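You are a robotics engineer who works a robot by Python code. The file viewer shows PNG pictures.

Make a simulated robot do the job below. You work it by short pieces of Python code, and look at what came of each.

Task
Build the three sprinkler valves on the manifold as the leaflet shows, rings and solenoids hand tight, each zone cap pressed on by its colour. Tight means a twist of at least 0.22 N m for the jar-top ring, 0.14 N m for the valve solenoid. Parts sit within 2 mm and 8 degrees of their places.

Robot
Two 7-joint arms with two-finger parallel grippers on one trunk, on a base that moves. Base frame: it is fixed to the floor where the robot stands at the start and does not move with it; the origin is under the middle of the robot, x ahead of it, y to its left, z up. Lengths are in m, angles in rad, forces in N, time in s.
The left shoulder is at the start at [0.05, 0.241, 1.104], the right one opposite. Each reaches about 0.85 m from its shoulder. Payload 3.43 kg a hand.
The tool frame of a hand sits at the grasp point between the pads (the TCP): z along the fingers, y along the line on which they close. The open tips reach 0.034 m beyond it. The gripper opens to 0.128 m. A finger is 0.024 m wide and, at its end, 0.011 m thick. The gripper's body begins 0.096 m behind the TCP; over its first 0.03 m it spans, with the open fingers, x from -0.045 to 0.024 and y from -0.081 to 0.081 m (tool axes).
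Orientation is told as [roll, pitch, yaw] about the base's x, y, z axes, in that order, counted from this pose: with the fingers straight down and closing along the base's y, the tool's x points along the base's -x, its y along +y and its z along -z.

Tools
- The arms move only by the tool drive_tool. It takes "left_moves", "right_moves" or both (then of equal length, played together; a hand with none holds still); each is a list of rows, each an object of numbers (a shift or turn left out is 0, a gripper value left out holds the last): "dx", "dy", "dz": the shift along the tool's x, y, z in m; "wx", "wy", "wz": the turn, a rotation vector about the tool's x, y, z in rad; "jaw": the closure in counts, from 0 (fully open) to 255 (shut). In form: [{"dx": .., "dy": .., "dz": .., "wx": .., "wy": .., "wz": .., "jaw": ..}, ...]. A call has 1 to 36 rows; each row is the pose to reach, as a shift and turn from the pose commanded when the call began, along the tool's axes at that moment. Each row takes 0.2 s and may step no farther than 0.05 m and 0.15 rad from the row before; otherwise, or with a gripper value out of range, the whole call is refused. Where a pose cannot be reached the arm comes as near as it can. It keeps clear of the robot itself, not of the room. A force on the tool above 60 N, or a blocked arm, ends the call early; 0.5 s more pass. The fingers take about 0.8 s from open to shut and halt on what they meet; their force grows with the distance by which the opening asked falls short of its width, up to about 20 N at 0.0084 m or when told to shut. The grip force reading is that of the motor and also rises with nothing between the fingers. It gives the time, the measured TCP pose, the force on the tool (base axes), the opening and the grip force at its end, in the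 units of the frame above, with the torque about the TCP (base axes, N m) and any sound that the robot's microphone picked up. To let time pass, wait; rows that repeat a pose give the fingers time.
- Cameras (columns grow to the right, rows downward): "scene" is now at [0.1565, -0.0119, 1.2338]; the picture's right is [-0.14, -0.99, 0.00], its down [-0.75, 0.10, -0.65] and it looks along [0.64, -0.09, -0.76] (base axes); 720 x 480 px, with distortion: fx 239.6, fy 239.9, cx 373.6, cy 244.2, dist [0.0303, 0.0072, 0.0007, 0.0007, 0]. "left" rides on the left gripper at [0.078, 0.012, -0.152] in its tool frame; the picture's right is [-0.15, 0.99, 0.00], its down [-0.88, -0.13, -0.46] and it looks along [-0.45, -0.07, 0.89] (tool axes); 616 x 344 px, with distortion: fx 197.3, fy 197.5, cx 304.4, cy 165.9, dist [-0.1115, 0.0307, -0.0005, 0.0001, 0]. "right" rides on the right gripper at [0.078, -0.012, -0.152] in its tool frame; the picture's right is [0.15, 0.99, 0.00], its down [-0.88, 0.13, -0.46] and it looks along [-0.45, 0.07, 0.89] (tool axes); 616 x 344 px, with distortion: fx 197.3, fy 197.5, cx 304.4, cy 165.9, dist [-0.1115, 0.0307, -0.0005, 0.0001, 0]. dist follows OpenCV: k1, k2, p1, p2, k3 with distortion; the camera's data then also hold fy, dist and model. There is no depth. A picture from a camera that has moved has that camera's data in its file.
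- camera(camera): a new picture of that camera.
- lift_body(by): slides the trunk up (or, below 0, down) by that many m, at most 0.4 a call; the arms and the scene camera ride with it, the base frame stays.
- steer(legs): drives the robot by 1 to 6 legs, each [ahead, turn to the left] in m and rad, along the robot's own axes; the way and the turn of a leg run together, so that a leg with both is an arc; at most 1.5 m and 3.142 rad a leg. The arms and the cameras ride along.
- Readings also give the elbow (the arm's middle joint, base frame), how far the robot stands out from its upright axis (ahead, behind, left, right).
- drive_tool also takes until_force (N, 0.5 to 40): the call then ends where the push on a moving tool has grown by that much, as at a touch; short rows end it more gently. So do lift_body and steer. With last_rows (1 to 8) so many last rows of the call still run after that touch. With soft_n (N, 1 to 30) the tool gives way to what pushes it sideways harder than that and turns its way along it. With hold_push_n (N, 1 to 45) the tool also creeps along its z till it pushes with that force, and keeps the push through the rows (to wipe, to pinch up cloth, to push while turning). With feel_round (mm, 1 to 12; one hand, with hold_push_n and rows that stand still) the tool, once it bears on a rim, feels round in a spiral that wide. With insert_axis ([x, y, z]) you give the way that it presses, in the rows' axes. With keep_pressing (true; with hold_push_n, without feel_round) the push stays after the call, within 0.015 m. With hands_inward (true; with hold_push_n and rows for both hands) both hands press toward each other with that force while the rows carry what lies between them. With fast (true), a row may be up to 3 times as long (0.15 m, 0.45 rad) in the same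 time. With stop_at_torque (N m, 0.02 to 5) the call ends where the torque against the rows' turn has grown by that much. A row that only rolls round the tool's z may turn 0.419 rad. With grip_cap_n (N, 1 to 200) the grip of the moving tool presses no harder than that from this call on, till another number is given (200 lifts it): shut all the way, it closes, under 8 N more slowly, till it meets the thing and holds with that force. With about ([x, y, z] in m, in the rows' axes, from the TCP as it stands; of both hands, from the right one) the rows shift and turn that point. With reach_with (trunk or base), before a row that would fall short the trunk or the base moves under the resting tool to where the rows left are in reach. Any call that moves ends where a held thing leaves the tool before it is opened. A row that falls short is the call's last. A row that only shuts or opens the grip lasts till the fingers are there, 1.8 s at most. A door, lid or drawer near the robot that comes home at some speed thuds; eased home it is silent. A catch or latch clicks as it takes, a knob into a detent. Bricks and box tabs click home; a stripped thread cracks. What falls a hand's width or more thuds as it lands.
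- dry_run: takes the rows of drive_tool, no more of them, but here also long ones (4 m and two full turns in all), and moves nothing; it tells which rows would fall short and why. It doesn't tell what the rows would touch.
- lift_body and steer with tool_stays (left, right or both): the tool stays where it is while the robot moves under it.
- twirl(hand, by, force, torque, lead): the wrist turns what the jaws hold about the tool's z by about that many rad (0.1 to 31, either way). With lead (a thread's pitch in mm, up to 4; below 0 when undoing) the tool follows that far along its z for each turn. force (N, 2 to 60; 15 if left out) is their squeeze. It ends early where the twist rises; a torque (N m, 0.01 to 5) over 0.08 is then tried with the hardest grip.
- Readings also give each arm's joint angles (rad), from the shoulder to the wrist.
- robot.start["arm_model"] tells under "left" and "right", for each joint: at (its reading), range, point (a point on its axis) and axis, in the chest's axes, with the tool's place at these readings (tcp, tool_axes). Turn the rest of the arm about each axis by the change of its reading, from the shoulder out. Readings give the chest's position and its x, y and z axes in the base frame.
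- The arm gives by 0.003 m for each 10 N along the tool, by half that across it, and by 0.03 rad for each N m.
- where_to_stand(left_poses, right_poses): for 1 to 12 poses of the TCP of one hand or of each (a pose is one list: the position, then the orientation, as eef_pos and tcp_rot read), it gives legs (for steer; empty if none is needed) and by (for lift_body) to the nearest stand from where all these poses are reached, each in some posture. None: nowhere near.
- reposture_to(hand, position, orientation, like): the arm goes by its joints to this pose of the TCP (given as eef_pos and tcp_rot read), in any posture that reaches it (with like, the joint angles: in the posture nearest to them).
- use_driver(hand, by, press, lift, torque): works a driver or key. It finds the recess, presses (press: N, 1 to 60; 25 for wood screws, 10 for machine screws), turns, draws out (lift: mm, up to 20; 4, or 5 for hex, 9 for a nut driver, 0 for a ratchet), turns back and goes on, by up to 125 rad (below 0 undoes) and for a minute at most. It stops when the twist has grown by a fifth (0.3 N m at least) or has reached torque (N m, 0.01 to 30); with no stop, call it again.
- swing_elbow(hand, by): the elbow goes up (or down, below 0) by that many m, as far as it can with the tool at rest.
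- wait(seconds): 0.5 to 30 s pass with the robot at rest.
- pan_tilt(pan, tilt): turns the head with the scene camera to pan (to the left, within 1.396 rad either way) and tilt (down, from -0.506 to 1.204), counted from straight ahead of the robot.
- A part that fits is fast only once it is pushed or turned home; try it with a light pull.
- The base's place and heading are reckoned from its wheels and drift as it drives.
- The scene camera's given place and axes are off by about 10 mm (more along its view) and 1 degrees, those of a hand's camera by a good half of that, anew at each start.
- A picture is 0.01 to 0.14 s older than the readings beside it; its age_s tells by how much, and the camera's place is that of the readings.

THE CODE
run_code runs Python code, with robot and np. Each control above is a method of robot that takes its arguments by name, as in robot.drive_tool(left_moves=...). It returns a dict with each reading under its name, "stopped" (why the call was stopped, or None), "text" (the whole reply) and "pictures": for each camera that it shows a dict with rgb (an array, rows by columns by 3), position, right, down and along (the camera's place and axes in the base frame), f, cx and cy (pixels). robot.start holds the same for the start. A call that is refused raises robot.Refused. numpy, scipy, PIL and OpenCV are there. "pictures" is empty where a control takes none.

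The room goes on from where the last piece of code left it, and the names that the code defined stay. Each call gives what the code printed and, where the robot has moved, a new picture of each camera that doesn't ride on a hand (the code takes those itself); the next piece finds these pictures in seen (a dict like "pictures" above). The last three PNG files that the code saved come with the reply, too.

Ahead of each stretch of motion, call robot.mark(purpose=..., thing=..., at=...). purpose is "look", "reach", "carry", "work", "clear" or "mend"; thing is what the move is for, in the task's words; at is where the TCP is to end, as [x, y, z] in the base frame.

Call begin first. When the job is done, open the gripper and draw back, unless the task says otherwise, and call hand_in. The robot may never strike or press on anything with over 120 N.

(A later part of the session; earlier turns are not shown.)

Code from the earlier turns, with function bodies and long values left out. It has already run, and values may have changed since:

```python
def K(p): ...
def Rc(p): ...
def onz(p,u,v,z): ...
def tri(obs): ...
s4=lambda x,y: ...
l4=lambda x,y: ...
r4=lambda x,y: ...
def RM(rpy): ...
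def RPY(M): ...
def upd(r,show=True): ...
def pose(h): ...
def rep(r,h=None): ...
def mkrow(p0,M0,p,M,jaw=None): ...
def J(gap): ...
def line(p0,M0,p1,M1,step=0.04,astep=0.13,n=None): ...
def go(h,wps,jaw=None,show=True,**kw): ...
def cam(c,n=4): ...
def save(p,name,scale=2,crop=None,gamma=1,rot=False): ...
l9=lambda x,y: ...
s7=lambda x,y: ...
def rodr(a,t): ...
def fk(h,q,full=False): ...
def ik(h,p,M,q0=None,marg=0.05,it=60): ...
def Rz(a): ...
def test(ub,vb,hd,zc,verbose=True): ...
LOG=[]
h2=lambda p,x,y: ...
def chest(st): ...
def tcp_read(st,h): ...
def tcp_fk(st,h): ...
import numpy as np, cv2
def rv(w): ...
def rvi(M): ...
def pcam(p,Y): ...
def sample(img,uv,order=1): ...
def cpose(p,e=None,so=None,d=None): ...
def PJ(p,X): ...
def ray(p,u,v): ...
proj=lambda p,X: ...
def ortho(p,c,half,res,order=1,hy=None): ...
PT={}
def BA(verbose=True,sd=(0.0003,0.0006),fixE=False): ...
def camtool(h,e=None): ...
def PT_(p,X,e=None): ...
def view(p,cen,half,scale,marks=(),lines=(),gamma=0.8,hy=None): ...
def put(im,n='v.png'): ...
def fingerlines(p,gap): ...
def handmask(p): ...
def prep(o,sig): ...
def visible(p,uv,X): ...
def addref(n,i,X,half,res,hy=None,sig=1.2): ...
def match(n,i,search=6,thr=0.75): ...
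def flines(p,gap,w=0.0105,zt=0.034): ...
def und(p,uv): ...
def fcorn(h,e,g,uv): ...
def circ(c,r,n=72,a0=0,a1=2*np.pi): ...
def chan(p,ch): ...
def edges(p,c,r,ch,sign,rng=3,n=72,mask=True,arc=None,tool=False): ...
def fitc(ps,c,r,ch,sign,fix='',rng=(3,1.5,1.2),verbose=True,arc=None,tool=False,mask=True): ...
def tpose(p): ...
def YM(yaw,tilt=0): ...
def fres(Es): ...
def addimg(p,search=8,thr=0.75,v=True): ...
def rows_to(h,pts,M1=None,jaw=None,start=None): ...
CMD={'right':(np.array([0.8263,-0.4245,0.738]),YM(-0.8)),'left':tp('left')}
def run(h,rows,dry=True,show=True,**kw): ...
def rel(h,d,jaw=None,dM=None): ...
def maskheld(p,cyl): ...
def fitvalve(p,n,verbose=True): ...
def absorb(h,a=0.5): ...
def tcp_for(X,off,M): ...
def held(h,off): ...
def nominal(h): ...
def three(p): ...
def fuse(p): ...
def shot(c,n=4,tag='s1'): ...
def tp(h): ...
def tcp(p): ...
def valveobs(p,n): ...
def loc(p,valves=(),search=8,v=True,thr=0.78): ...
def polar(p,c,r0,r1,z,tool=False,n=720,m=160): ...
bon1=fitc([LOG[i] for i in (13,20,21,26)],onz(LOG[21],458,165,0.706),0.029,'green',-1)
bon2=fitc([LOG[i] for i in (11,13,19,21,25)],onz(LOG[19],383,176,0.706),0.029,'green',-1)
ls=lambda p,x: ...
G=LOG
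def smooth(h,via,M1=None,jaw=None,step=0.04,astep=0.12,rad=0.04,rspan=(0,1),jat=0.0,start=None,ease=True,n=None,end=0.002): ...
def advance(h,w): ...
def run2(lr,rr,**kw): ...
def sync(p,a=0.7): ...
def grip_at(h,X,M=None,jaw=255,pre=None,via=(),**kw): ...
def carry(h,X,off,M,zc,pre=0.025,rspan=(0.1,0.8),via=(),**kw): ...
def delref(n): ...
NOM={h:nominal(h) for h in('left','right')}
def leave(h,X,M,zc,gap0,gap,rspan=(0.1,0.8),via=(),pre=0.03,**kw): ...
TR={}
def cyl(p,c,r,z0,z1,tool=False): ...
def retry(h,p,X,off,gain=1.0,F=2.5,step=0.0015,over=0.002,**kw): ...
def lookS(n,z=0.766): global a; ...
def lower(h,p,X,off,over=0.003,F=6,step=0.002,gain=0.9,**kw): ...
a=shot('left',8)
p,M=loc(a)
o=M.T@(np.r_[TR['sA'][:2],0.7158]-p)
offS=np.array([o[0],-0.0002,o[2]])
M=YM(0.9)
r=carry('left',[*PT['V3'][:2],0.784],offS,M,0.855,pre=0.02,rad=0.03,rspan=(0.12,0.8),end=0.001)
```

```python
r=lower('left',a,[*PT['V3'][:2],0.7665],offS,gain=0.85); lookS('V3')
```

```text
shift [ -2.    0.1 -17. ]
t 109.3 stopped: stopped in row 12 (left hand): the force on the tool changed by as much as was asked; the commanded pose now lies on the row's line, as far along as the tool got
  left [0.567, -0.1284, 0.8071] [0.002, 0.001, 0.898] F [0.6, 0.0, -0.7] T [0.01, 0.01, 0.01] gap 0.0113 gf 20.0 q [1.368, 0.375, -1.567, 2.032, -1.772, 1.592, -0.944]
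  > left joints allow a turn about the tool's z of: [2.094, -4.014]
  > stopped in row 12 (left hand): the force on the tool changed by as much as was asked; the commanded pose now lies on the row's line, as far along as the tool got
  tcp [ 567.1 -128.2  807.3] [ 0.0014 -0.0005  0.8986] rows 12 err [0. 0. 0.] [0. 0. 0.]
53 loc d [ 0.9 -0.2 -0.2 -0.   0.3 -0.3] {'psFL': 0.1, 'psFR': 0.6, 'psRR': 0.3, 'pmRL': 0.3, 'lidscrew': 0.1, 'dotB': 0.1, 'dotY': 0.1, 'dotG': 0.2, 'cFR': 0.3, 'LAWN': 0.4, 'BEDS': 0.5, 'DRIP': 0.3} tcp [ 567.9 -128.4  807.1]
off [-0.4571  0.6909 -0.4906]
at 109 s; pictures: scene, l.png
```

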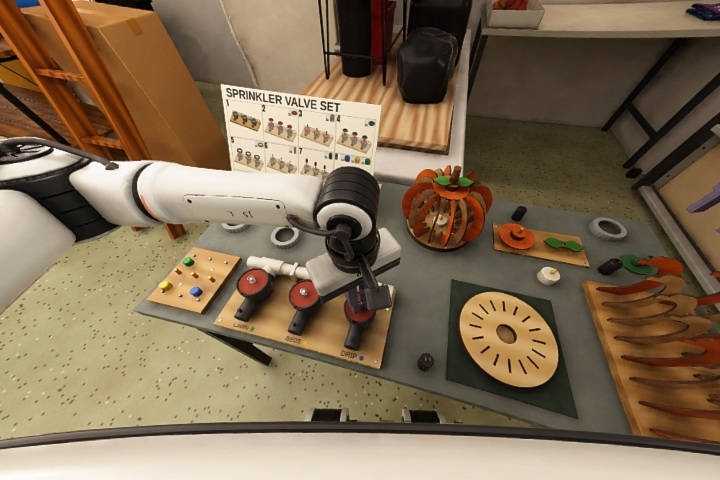

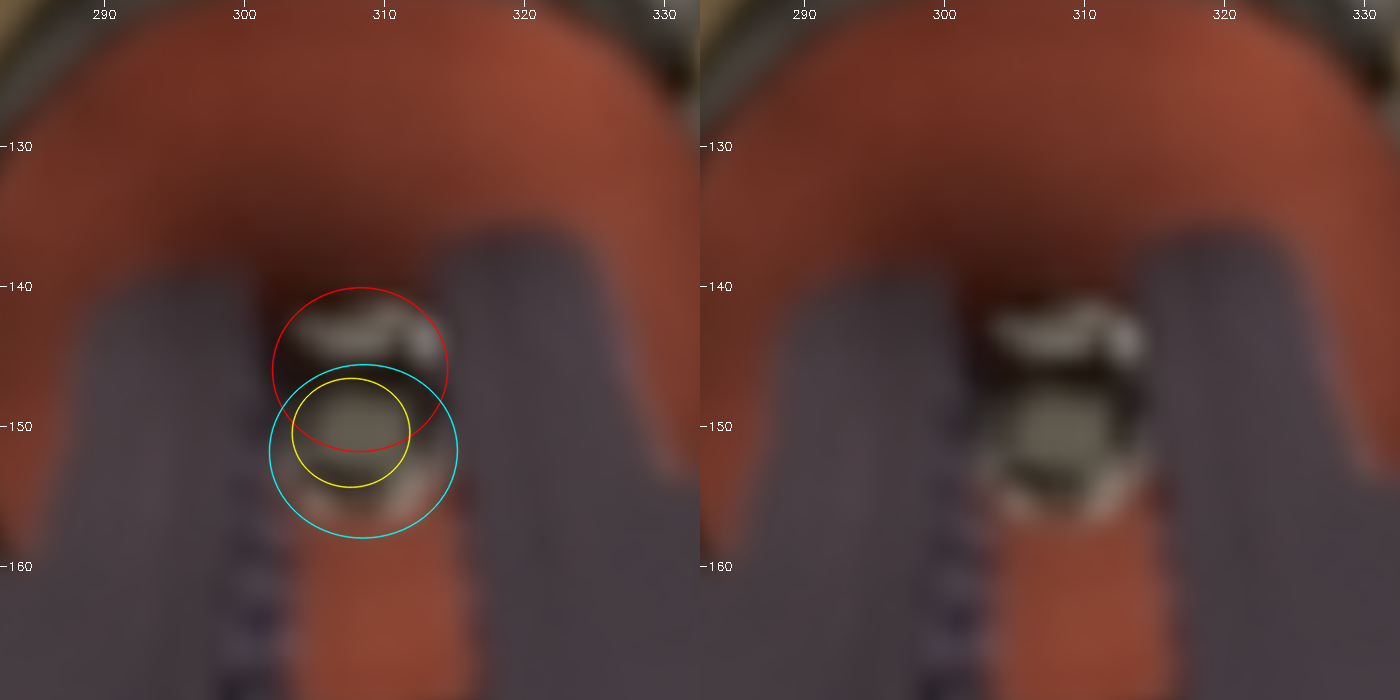

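```python
def refresh(v=False):
    global NOM
    NOM={h:nominal(h) for h in('left','right')}
    for p in LOG: fuse(p)
    BA(sd=(0.0005,0.001),verbose=v); print({h:(camtool(h)[0]*1000).round(1) for h in NOM},[(PT[n]*1000).round(1) for n in('V1','V2','V3')])
for n in('pmFL',): delref(n)
refresh()
print([ (G[i]['d'][:3]*1000).round(1).tolist() for i in (30,34,41,48,52,53)])
for n,ids in(('V1',(46,48,49,50,51,52,53)),('V2',(46,41,43,52,53,35)),('V3',(46,48,49,30,32,25))):
    print(n,end=' '); fitc([G[i] for i in ids],np.r_[PT[n][:2],0.766],0.029,'red',-1)
bon1=fitc([G[i] for i in (13,21,25,34,41,48,52)],np.r_[bon1[:2],0.705],0.029,'green',-1)
bon2=fitc([G[i] for i in (13,19,21,25,27,30,41,48)],np.r_[bon2[:2],0.705],0.029,'green',-1)
print('leaf',onz(G[13],735/2,449/2,0.701),tri([(G[13],762/2-.5,210/2-.5),(G[3],341.3,104.3),(G[4],706/2.5-.5,433/2.5-.5)]))
put(np.hstack([view(G[i],PJ(G[i],x[:3]+[0,0,0.008]),28,9,gamma=0.6,lines=cyl(G[i],x,0.029,0.701,0.7055)+cyl(G[i],x,0.009,0.7055,0.718)) for i,x in ((27,bon2),(48,bon2),(41,bon1))]))
```

```text
{'left': array([  72.5,    6.6, -144. ]), 'right': array([  74.,   -5., -143.])} [array([539.4, 104.9, 761.8]), array([553.9, -12.4, 761.9]), array([ 568.7, -129.3,  762. ])]
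[[0.1, 0.0, -0.1], [-0.7, -0.3, 0.3], [0.6, 0.1, 0.0], [0.5, 0.1, 0.3], [0.5, -0.2, -0.1], [0.5, -0.1, -0.0]]
V1 circle [539.02 103.24 768.58  28.44] n [72, 42, 32, 0, 0, 0, 0] med 0.09
V2 circle [553.9  -12.24 766.88  28.88] n [72, 72, 65, 53, 46, 72] med 0.14
V3 circle [ 568.74 -129.16  766.72   28.85] n [72, 72, 72, 72, 72, 72] med 0.15
circle [755.64  26.35 705.42  29.07] n [72, 63, 69, 65, 65, 39, 0] med 0.15
circle [746.1  -94.14 705.23  29.05] n [72, 69, 69, 69, 60, 69, 68, 70] med 0.14
leaf [ 0.8273 -0.0408  0.701 ] (array([ 0.9642, -0.0228,  0.9665]), [array([0.2, 0.2]), array([0. , 0.4]), array([0.2, 0.3])])
at 109 s; pictures: v.png
```

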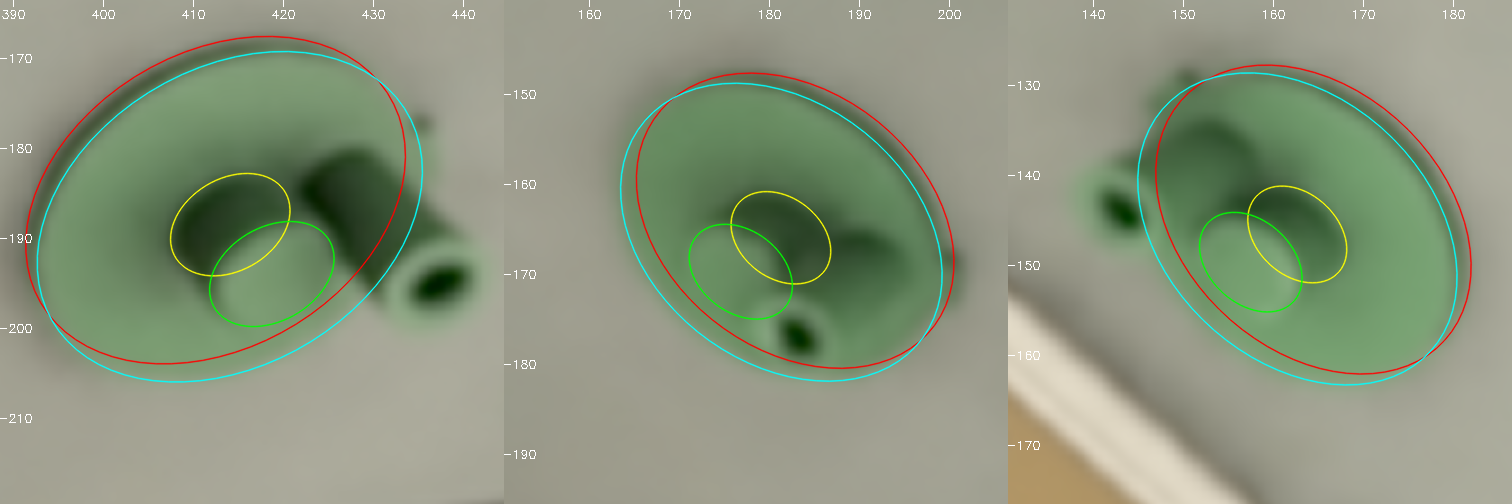

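```python
p2,e=tri([(G[27],437.5,195),(G[48],183.5,177),(G[19],394.5,176),(G[21],397.5,204.3),(G[25],397.5,156.8),(G[30],215.8,215.8)]); print(p2,np.abs(e).max())
p1,e=tri([(G[41],143.7,144.3),(G[34],195,225),(G[25],453.3,134),(G[21],459,181)]); print(p1,np.abs(e).max())
for p_,b_ in((p1,bon1),(p2,bon2)):
    d=p_[:2]-b_[:2]; print(np.hypot(*d),np.arctan2(d[1],d[0]))
d=p2[:2]-bon2[:2]; th2=np.arctan2(d[1],d[0]); u2=d/np.hypot(*d)
g=bon2[:2]+0.005*u2
robot.mark(purpose='reach',thing='bonnet',at=[*g,0.743])
r=leave('left',[*g,0.782],YM(th2),0.855,0.022,0.032,rspan=(0.12,0.85))
a=shot('left',6); p,M=loc(a)
put(view(a,(308,140),60,8,gamma=0.6,lines=cyl(a,bon2,0.029,0.7055,0.7055)+cyl(a,bon2,0.009,0.7185,0.7185)+cyl(a,p2,0.0035,p2[2],p2[2])),'l.png')
```

```text
[ 0.7368 -0.0794  0.7303] 0.3
[0.7564 0.0101 0.7302] 0.3
0.01626635955327017 -1.52401860178751
0.017432097439994045 2.1334478841623903
t 113.4 stopped: None
  left [0.7432, -0.0881, 0.782] [0.002, -0.001, 2.13] F [-0.2, -0.1, 0.6] T [-0.01, -0.02, -0.01] gap 0.0323 gf 0.1 q [1.358, 0.141, -1.513, 1.215, -1.777, 1.524, -0.295]
  > left joints allow a turn about the tool's z of: [2.618, -3.316]
  tcp [742.8 -88.6 782.2] [ 0.0014 -0.0008  2.1296] rows 17 err [-0.6  1.3  0.2] [-0.   1.6 -3.8]
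54 loc d [ 0.3 -0.2 -0.4 -0.1 -0.7  0.3] {'psFR': 1.4} tcp [743.2 -88.8 781.8]
at 113 s; pictures: scene, l.png
```

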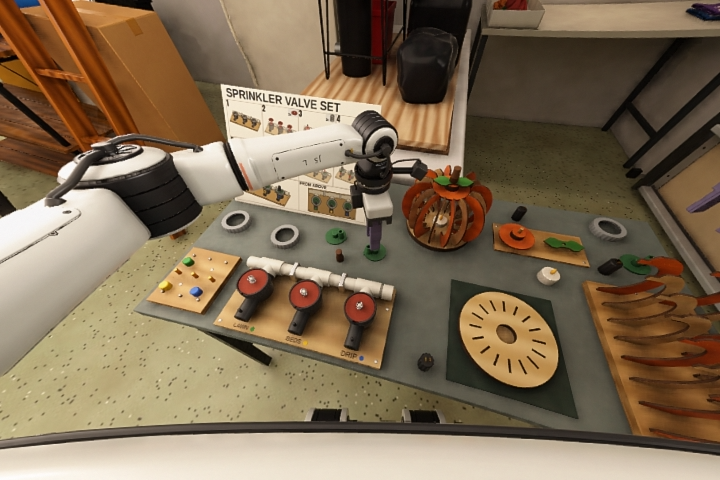

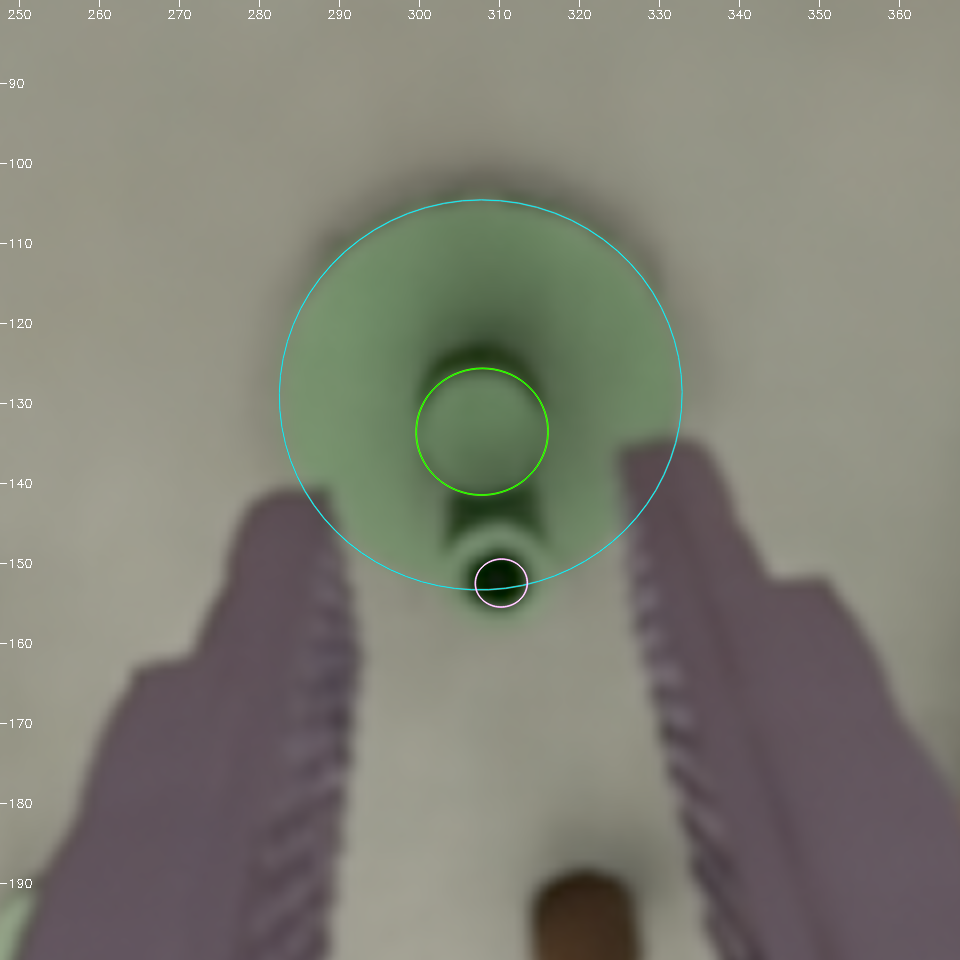

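```python
def bonfit(p,c,port,z0=0.7055,tool=False,v=True):
    s=-1 if tool else 1
    x=fitc([p],[c[0],c[1],z0-s*0.0005],0.029,'green',-1,fix='z',tool=tool,verbose=v)
    y=fitc([p],[port[0],port[1],z0+s*0.0248],0.0037,'gray',1,fix='z',tool=tool,mask=False,rng=(2,1.2,1),verbose=v)
    d=y[:2]-x[:2]; 
    if v: print('  port dist %.2f dir %.4f'%(1000*np.hypot(*d),np.arctan2(d[1],d[0])))
    return x,y,np.arctan2(d[1],d[0])
x,y,th=bonfit(a,bon2,p2)
sync(a,0.5); u=np.array([np.cos(th),np.sin(th)]); g=x[:2]+0.005*u
r=grip_at('left',[*g,0.743],YM(th))
a=shot('left',6); p,M=loc(a)
x,y,th=bonfit(a,x,y); offB=M.T@(np.r_[x[:2],0.701]-p); offP=M.T@(y[:3]-p); print(offB,offP,th-RPY(M)[2])
put(view(a,(308,140),45,10,gamma=0.6,lines=[PJ(a,circ(x[:3],x[3])),PJ(a,circ(y[:3],y[3]))]),'l.png')
```

```text
circle [746.19 -94.17 705.    28.96] n [45] med 0.1
circle [737.4  -79.57 730.3    4.32] n [72] med 0.06
  port dist 17.04 dir 2.1124
t 115.3 stopped: None
  left [0.7447, -0.0919, 0.7455] [0.003, 0.001, 2.113] F [0.2, -1.0, 0.3] T [-0.05, 0.02, 0.0] gap 0.0173 gf 19.7 q [1.304, 0.119, -1.546, 1.159, -1.808, 1.459, -0.335]
  > left joints allow a turn about the tool's z of: [2.618, -3.665]
  tcp [744.  -91.4 745.4] [0.0031 0.0005 2.1128] rows 5 err [ 0.4 -1.5  2.4] [-2.   2.4  0.3]
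55 loc d [ 0.5 -0.1 -0.8  0.7 -1.1  0.2] {'psFR': 0.5} tcp [744.7 -91.5 744.6]
circle [747.51 -95.45 705.    28.35] n [34] med 0.17
circle [738.33 -80.33 730.3    4.27] n [72] med 0.05
  port dist 17.69 dir 2.1165
[ 0.0049 -0.0004  0.0436] [-0.0128 -0.0003  0.0143] 0.0035546324588704437
at 115 s; pictures: scene, l.png
```

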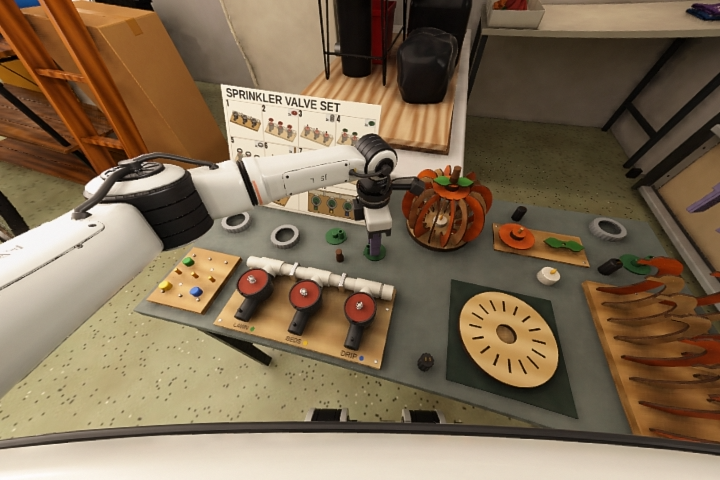

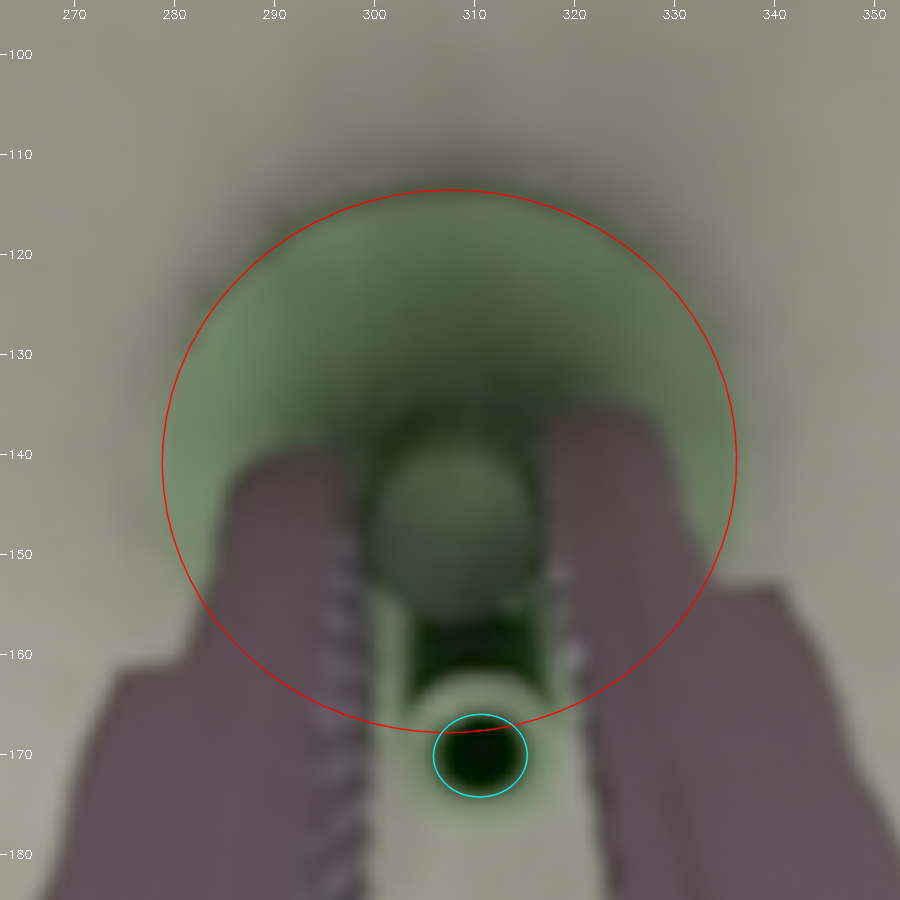

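```python
d=PT['V1']-PT['V3']; YB=np.arctan2(-d[0],d[1]); print('board yaw',YB)
sync(a,0.5); offB=np.array([0.0042,-0.00035,0.0438]); dth=0.003; M=YM(YB+np.pi-dth)
robot.mark(purpose='carry',thing='bonnet',at=[*PT['V2'][:2],0.81])
r=carry('left',[*PT['V2'][:2],0.787],offB,M,0.855,pre=0.02,rad=0.035,rspan=(0.15,0.8),end=0.001)
def lookB(h,n,sgn,z=0.7665):
    global a
    a=shot(h,6); maskheld(a,[(offB,0.031,offB[2]-0.005,offB[2])]); p,M=loc(a); print('off',(p+M@offB-[*PT[n][:2],z])*1000,'yaw err',((RPY(M)[2]+dth-YB+np.pi/2)%np.pi-np.pi/2).round(4))
    put(np.hstack([view(a,(304,145),50,8,gamma=0.6,lines=[PJ(a,circ([*PT[n][:2],0.7687],0.032)),PT_(a,circ(offB-[0,0,0.0045],0.029))]),view(a,(308,172),200,2,hy=200,gamma=0.7)]),'l.png')
lookB('left','V2',-1)
```

```text
board yaw 0.12426073228336311
t 119.1 stopped: None
  left [0.5506, -0.0143, 0.8307] [0.001, -0.003, -3.016] F [-1.2, 0.2, -0.2] T [0.01, -0.03, 0.01] gap 0.0173 gf 19.5 q [1.306, 0.752, -1.4, 2.157, -1.737, 1.667, 1.15]
  > left joints allow a turn about the tool's z of: [4.189, -1.92]
  tcp [549.8 -15.8 830.6] [ 0.0006 -0.0023 -3.0167] rows 17 err [ 0.  -2.6 -0.2] [-0.8  2.2  3.6]
56 loc d [ 0.1 -0.1  0.   0.7  0.1  1.3] {'psFL': 0.2, 'psFR': 0.9, 'psRL': 0.4, 'psRR': 1.4, 'ptRR': 0.8, 'tW': 0.3, 'tcFL': 0.6} tcp [549.9 -15.9 830.6]
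off [ 0.0524 -2.6728 20.2829] yaw err 0.0049
at 119 s; pictures: scene, l.png
```

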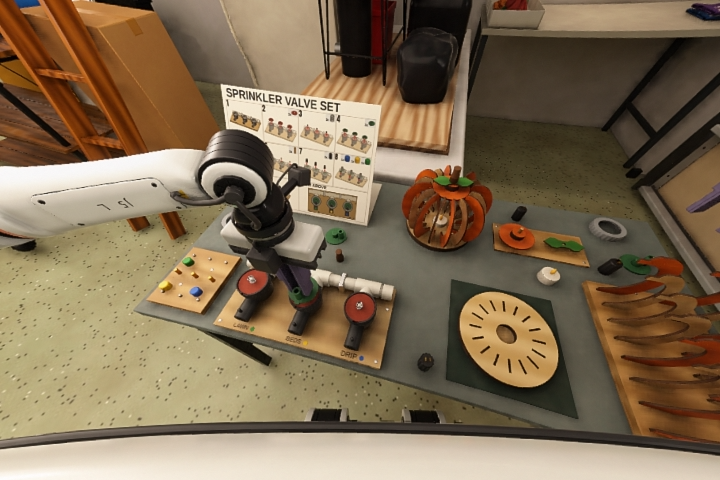

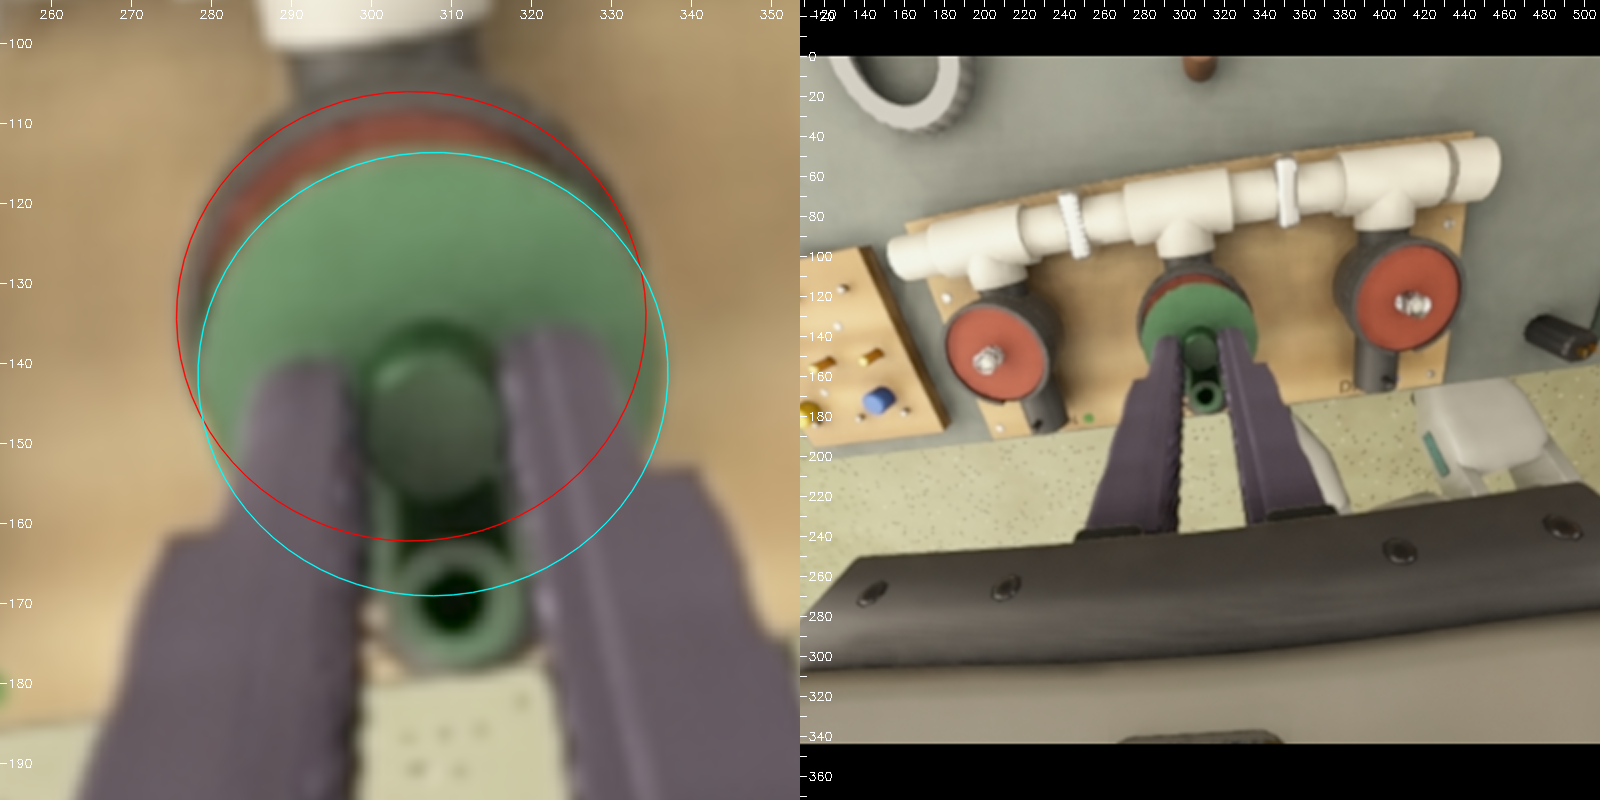

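```python
for n in('V1','V3'):
    x=fitc([a],np.r_[PT[n][:2],0.7667],0.029,'red',-1,fix='z'); print(n,(x[:2]-PT[n][:2])*1000)
fitc([G[i] for i in (46,48,49,56)],np.r_[PT['V1'][:2],0.7667],0.029,'red',-1)
x=fitc([a],[*offB[:2],offB[2]-0.004],0.029,'green',-1,fix='zr',tool=True); y=fitc([a],offP,0.004,'gray',1,fix='z',tool=True,mask=False)
```

```text
circle [539.14 104.63 766.7   28.75] n [72] med 0.09
V1 [-0.2787 -0.2508]
circle [ 568.59 -129.49  766.7    28.76] n [72] med 0.09
V3 [-0.0765 -0.21  ]
circle [539.33 104.3  767.3   28.67] n [72, 42, 32, 72] med 0.1
Traceback (most recent call last):
  File "code72", line 5, in <module>
    x=fitc([a],[*offB[:2],offB[2]-0.004],0.029,'green',-1,fix='zr',tool=True); y=fitc([a],offP,0.004,'gray',1,fix='z',tool=True,mask=False)
  File "code22", line 49, in fitc
    s=least_squares(res,x[free],loss='cauchy',f_scale=0.25,x_scale=0.001); x[free]=s.x
  File "code22", line 48, in res
    return np.concatenate(o)
           ~~~~~~~~~~~~~~^^^
ValueError: need at least one array to concatenate
at 119 s; pictures: none, as the robot has not moved
```

```python
r=lower('left',a,[*(PT['V2'][:2]-0.0002),0.7667],offB,gain=0.85); lookB('left','V2',-1)
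```

```text
shift [ -0.3   2.5 -20.1]
t 121.9 stopped: None
  left [0.5498, -0.0126, 0.8108] [0.003, -0.001, -3.016] F [1.4, 0.8, 3.8] T [-0.04, -0.06, -0.03] gap 0.0173 gf 19.9 q [1.264, 0.763, -1.428, 2.149, -1.794, 1.628, 1.133]
  > left joints allow a turn about the tool's z of: [4.189, -1.92]
  tcp [549.1 -12.9 810. ] [ 0.0025  0.0003 -3.0165] rows 13 err [-0.5 -1.8  2.3] [-2.4 -0.6  3.8]
57 loc d [ 0.2  0.1 -0.4  0.5 -0.3  0.1] {'psFL': 0.3, 'psRL': 0.5, 'psRR': 2.1, 'ptRR': 0.9, 'tW': 0.3} tcp [549.3 -12.8 809.6]
off [-0.4316  0.3563 -0.6697] yaw err 0.004
at 122 s; pictures: scene, l.png
```

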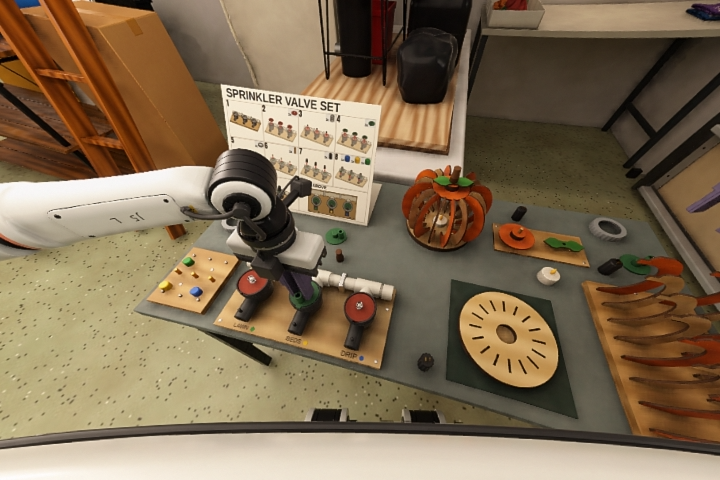

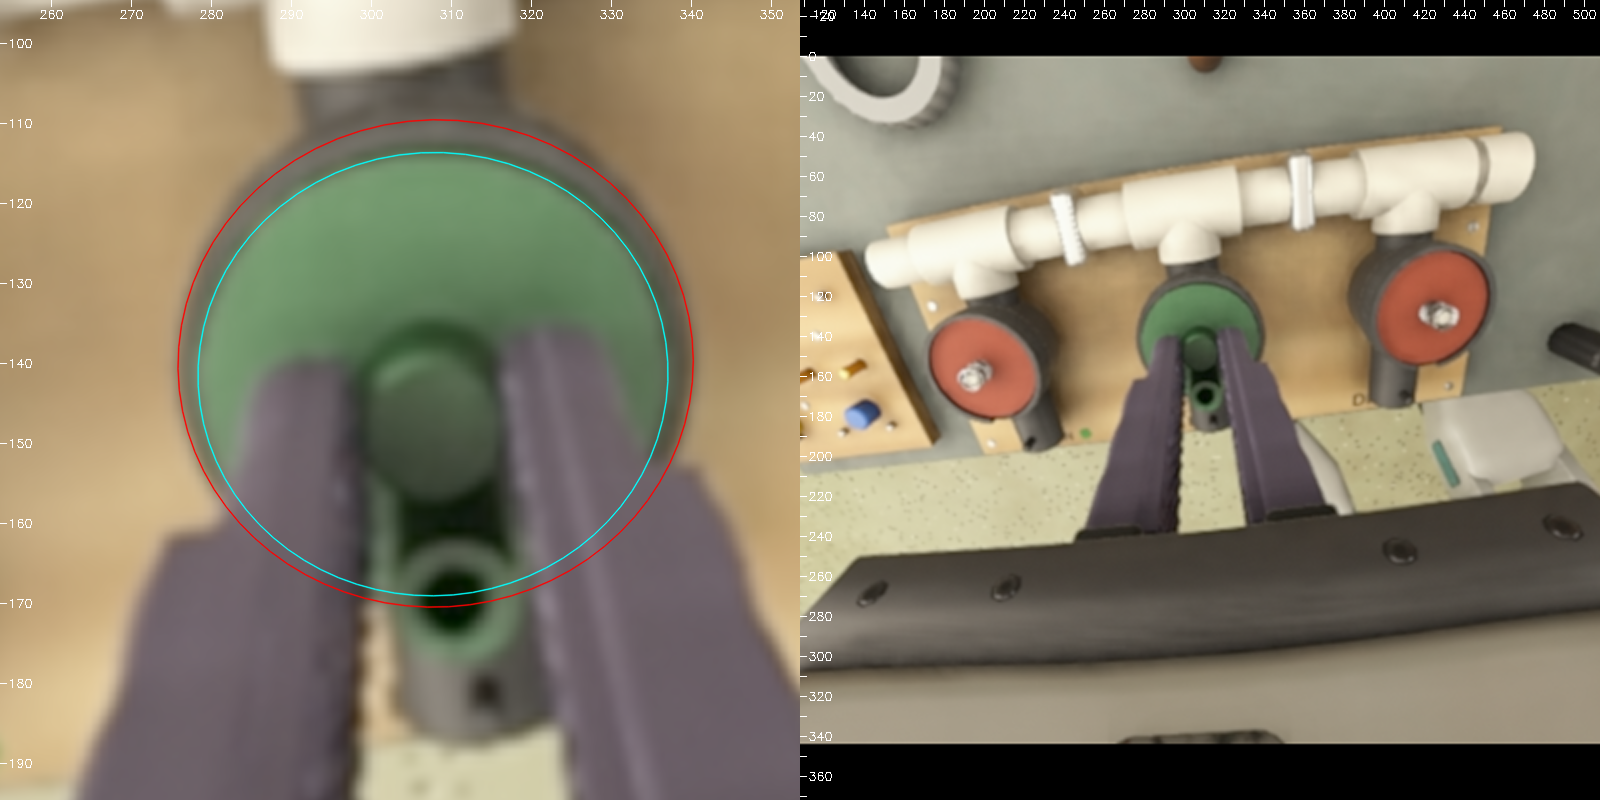

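```python
th1=-1.50; g=np.array([0.7552,0.0265])+0.005*np.array([np.cos(th1),np.sin(th1)])
robot.mark(purpose='reach',thing='bonnet',at=[*g,0.743])
CMD['left']=(CMD['left'][0]+[-0.0003,-0.001,0.0008],CMD['left'][1])
r=leave('left',[*g,0.78],YM(th1+np.pi),0.865,0.028,0.032,rspan=(0.2,0.88))
a=shot('left',6); p,M=loc(a); c=shot('scene',6)
x,y,th=bonfit(a,[0.7552,0.0265],p1)
put(np.hstack([view(a,(308,135),45,9,gamma=0.6,lines=[PJ(a,circ(x[:3],x[3])),PJ(a,circ(y[:3],y[3]))]),view(c,(304,297),25,15,hy=27,gamma=0.6)]),'l.png')
```

```text
t 127.1 stopped: None
  left [0.755, 0.0204, 0.7783] [-0.002, 0.001, 1.643] F [0.2, 0.7, 0.3] T [0.01, 0.04, 0.03] gap 0.0325 gf 0.1 q [1.354, 0.312, -1.482, 1.141, -1.766, 1.501, -1.03]
  > left joints allow a turn about the tool's z of: [1.92, -4.014]
  tcp [754.7  20.8 778.1] [-0.0027  0.0024  1.6424] rows 21 err [-0.8 -0.7 -1.9] [-2.2 -2.9  0.8]
58 loc d [ 0.2  0.2 -0.2  0.1 -0.4 -0.3] {'dotG': 0.1} tcp [755.   21.  777.9]
circle [755.76  26.12 705.    28.91] n [37] med 0.08
circle [756.67   9.24 730.3    4.17] n [72] med 0.1
  port dist 16.90 dir -1.5167
at 127 s; pictures: scene, l.png
```

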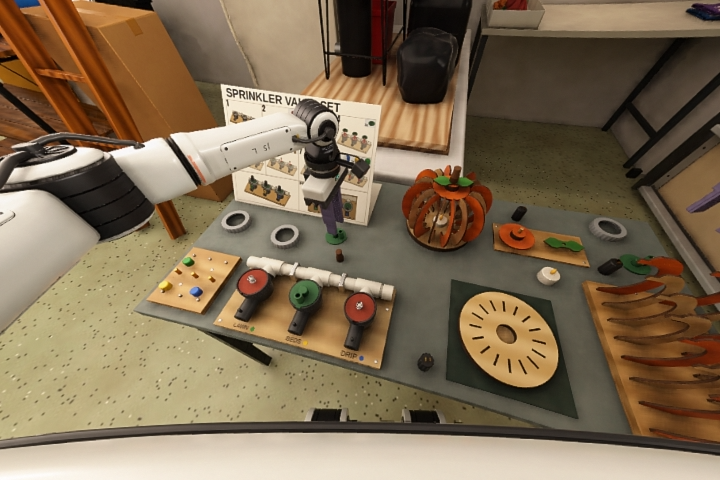

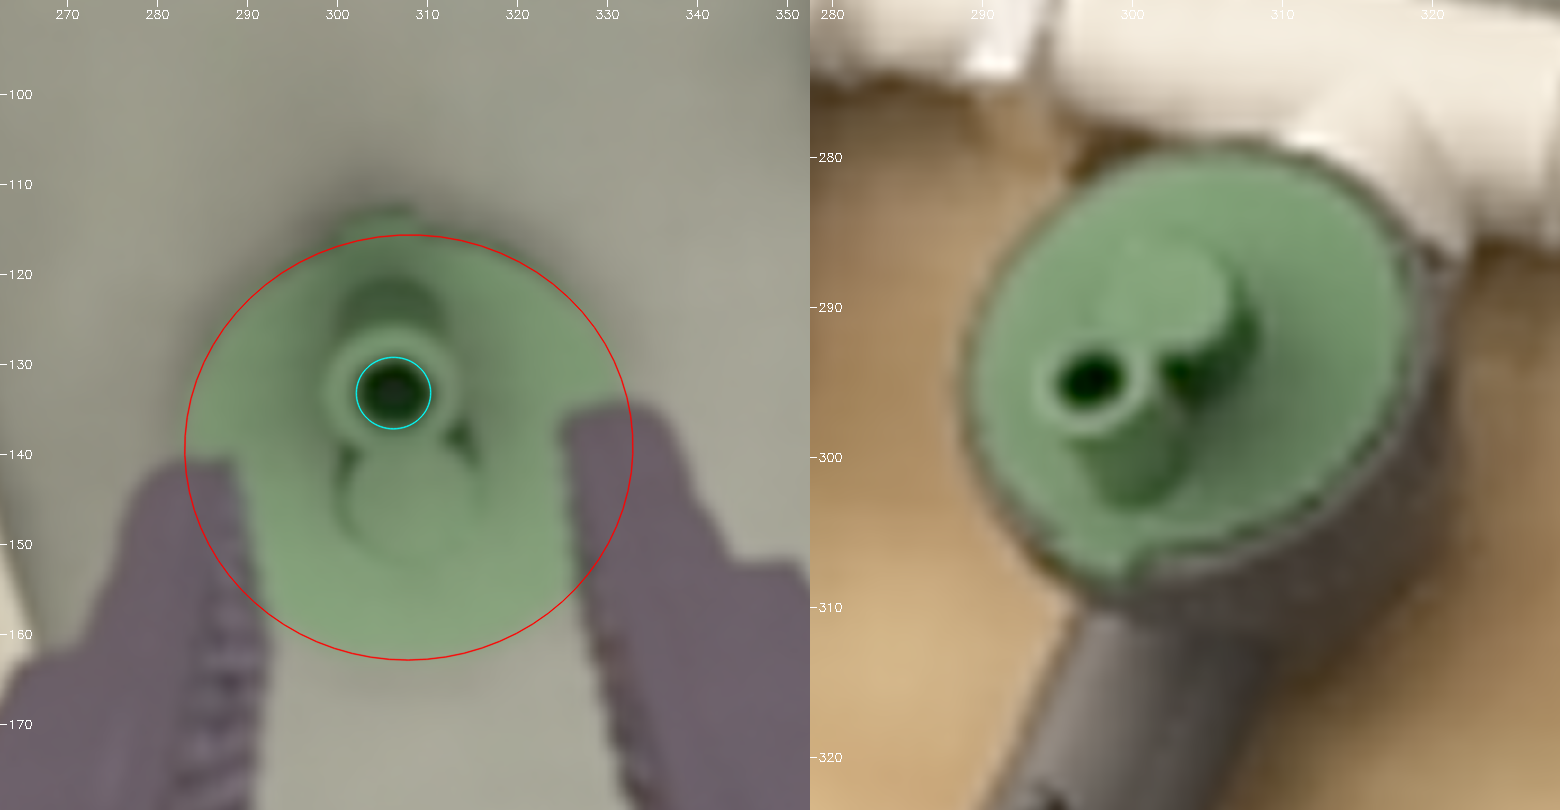

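```python
sync(a,0.6); u=np.array([np.cos(th),np.sin(th)]); g=x[:2]+0.005*u
r=grip_at('left',[*g,0.743],YM(th+np.pi))
a=shot('left',6); p,M=loc(a)
x,y,th=bonfit(a,x,y); offB=M.T@(np.r_[x[:2],0.701]-p); offP=M.T@(y[:3]-p); print(offB,offP,th+np.pi-RPY(M)[2])
put(view(a,(308,140),45,10,gamma=0.6,lines=[PJ(a,circ(x[:3],x[3])),PJ(a,circ(y[:3],y[3])),PT_(a,[[offP[0]+0.015,yy,offB[2]-0.003] for yy in(-0.0045,0.0045)])]),'l.png')
```

```text
t 128.9 stopped: None
  left [0.7568, 0.0212, 0.7435] [0.0, 0.001, 1.624] F [-0.8, 0.4, -0.4] T [0.0, 0.01, -0.02] gap 0.0174 gf 20.2 q [1.302, 0.29, -1.504, 1.077, -1.791, 1.438, -1.079]
  > left joints allow a turn about the tool's z of: [1.92, -4.189]
  tcp [756.   22.  742.7] [-0.0007  0.0029  1.6254] rows 5 err [-0.   0.9 -0.3] [-2.9 -0.8  0.5]
60 loc d [ 0.5  0.8 -0.3  0.4 -0.6 -1.2] {'dotG': 0.2} tcp [756.7  22.9 742.4]
circle [756.79  25.86 705.    28.87] n [20] med 0.12
circle [757.64   9.11 730.3    4.46] n [72] med 0.1
  port dist 16.77 dir -1.5199
[-0.0031 -0.0002  0.0414] [ 0.0138 -0.0002  0.0122] -0.0025102403250687466
at 129 s; pictures: scene, l.png
```

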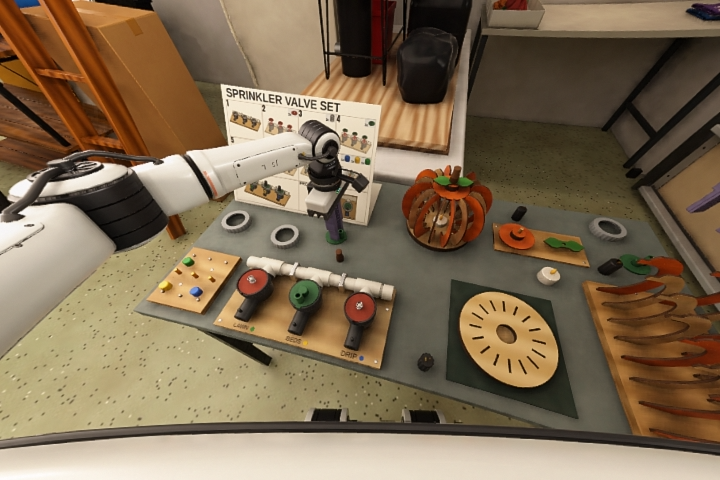

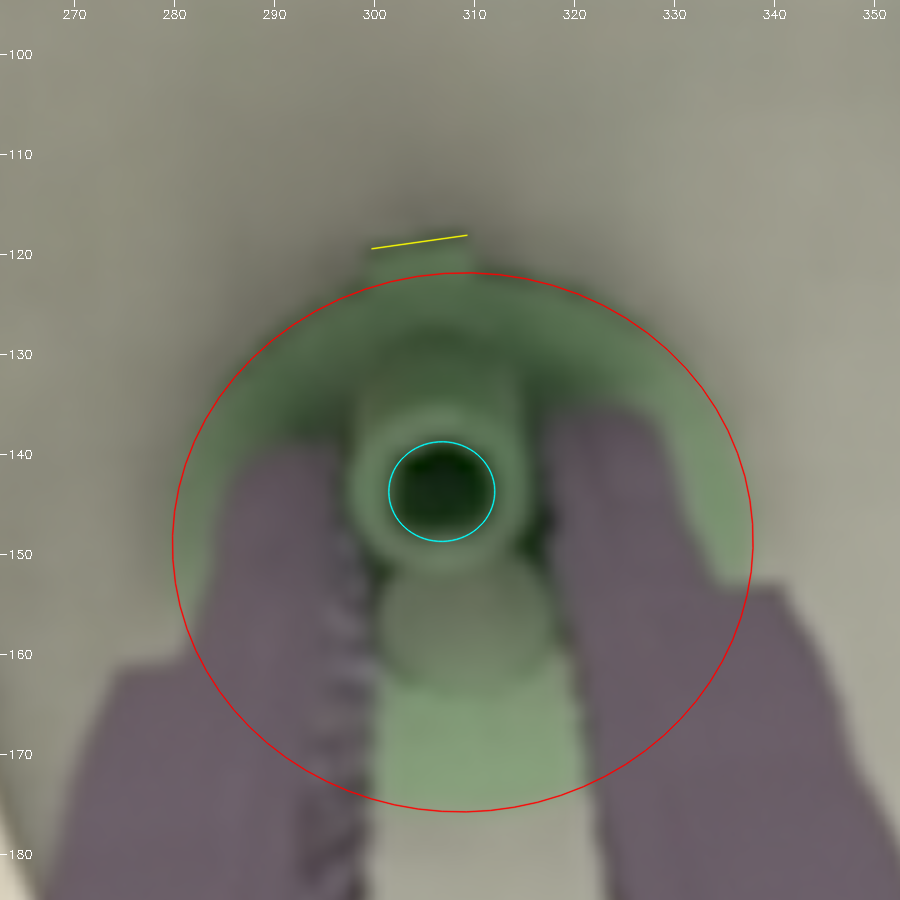

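```python
sync(a,0.4); offB=np.array([-0.0032,-0.0002,0.0416]); dth=-0.0025; M=YM(YB-dth)
robot.mark(purpose='carry',thing='bonnet',at=[*PT['V1'][:2],0.808])
r=carry('left',[*PT['V1'][:2],0.787],offB,M,0.852,pre=0.02,rad=0.035,rspan=(0.15,0.82),end=0.001)
lookB('left','V1',1)
```

```text
t 133.2 stopped: None
  left [0.5377, 0.1047, 0.8288] [-0.005, 0.003, 0.128] F [0.6, 0.8, -0.7] T [0.01, -0.02, 0.0] gap 0.0174 gf 20.3 q [1.367, 1.087, -1.456, 2.091, -1.681, 1.56, -2.37]
  > left joints allow a turn about the tool's z of: [0.524, -5.411]
  tcp [538.1 104.  828.8] [-0.0044  0.0031  0.128 ] rows 20 err [ 1.9 -0.7  0.2] [-4.8  2.5  1.3]
61 loc d [ 0.3 -0.2  0.2  1.2  0.3 -0.1] {'psFL': 0.2, 'psFR': 0.8, 'ptRR': 0.2, 'pmRL': 0.3, 'disc0': 0.2, 'disc1': 0.2, 'dotB': 0.3, 'dotY': 0.1, 'dotG': 0.1, 'cFR': 0.3, 'LAWN': 0.2, 'BEDS': 0.2, 'DRIP': 0.2, 'tW': 0.2, 'tcFL': 0.1} tcp [538.4 104.  829. ]
off [ 2.0324 -0.862  20.8596] yaw err 0.0012
at 133 s; pictures: scene, l.png
```

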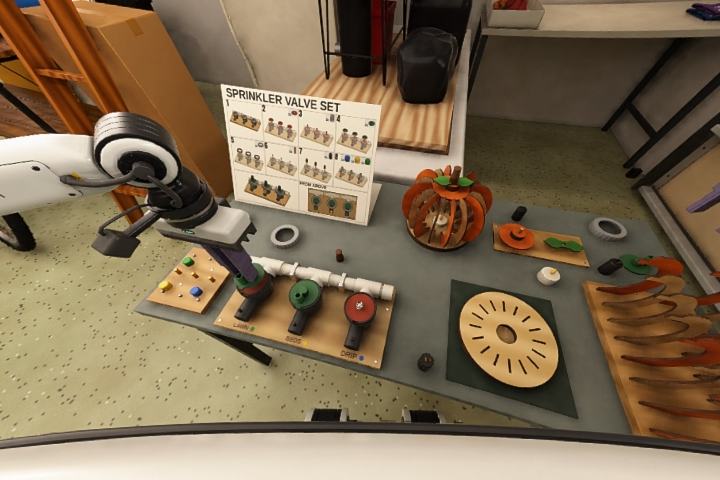

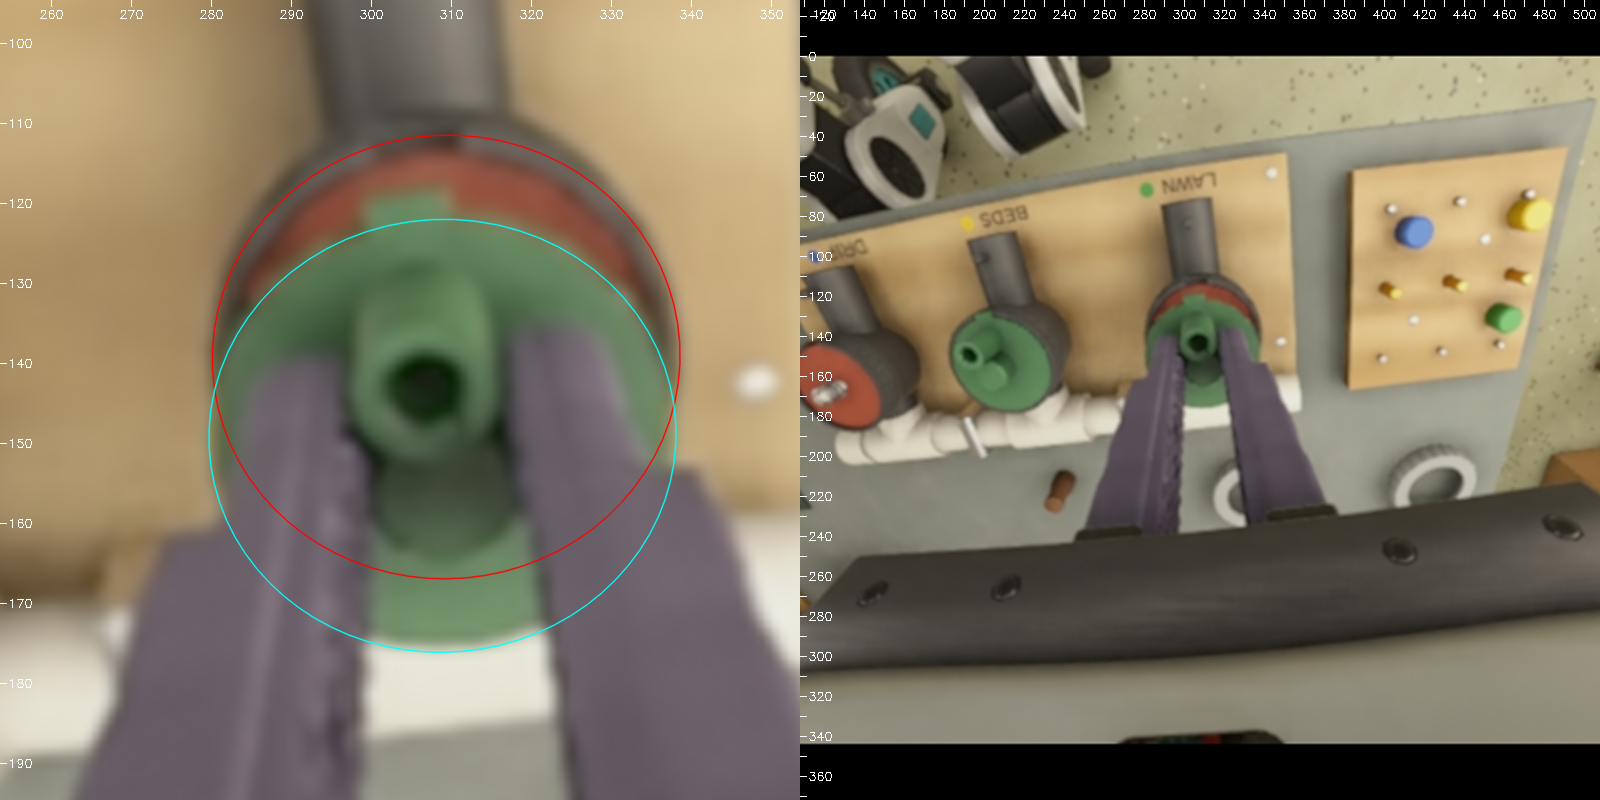

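```python
r=lower('left',a,[*PT['V1'][:2],0.766],offB,gain=0.85); lookB('left','V1',1)
```

```text
shift [ -2.    0.9 -21.4]
t 136.2 stopped: None
  left [0.5344, 0.1051, 0.8083] [-0.005, 0.003, 0.128] F [-1.2, -0.7, 5.4] T [-0.01, 0.06, -0.02] gap 0.0174 gf 19.8 q [1.321, 1.093, -1.478, 2.086, -1.73, 1.515, -2.375]
  > left joints allow a turn about the tool's z of: [0.524, -5.411]
  tcp [535.3 105.3 807.9] [-0.0033  0.0026  0.1291] rows 14 err [ 0.8 -0.1  3.6] [-3.6  2.2  2.3]
62 loc d [ 0.4 -0.2 -0.3  0.1  0.  -1.1] {'psFL': 0.1, 'psFR': 0.8, 'ptRR': 0.2, 'pmRL': 0.3, 'dotB': 0.1, 'dotY': 0.0, 'dotG': 0.1, 'cFR': 0.3, 'LAWN': 0.2, 'BEDS': 0.1, 'DRIP': 0.1, 'tW': 0.3, 'tcFL': 0.2} tcp [535.8 105.  807.5]
off [-0.54    0.2052 -0.5758] yaw err 0.0012
at 136 s; pictures: scene, l.png
```

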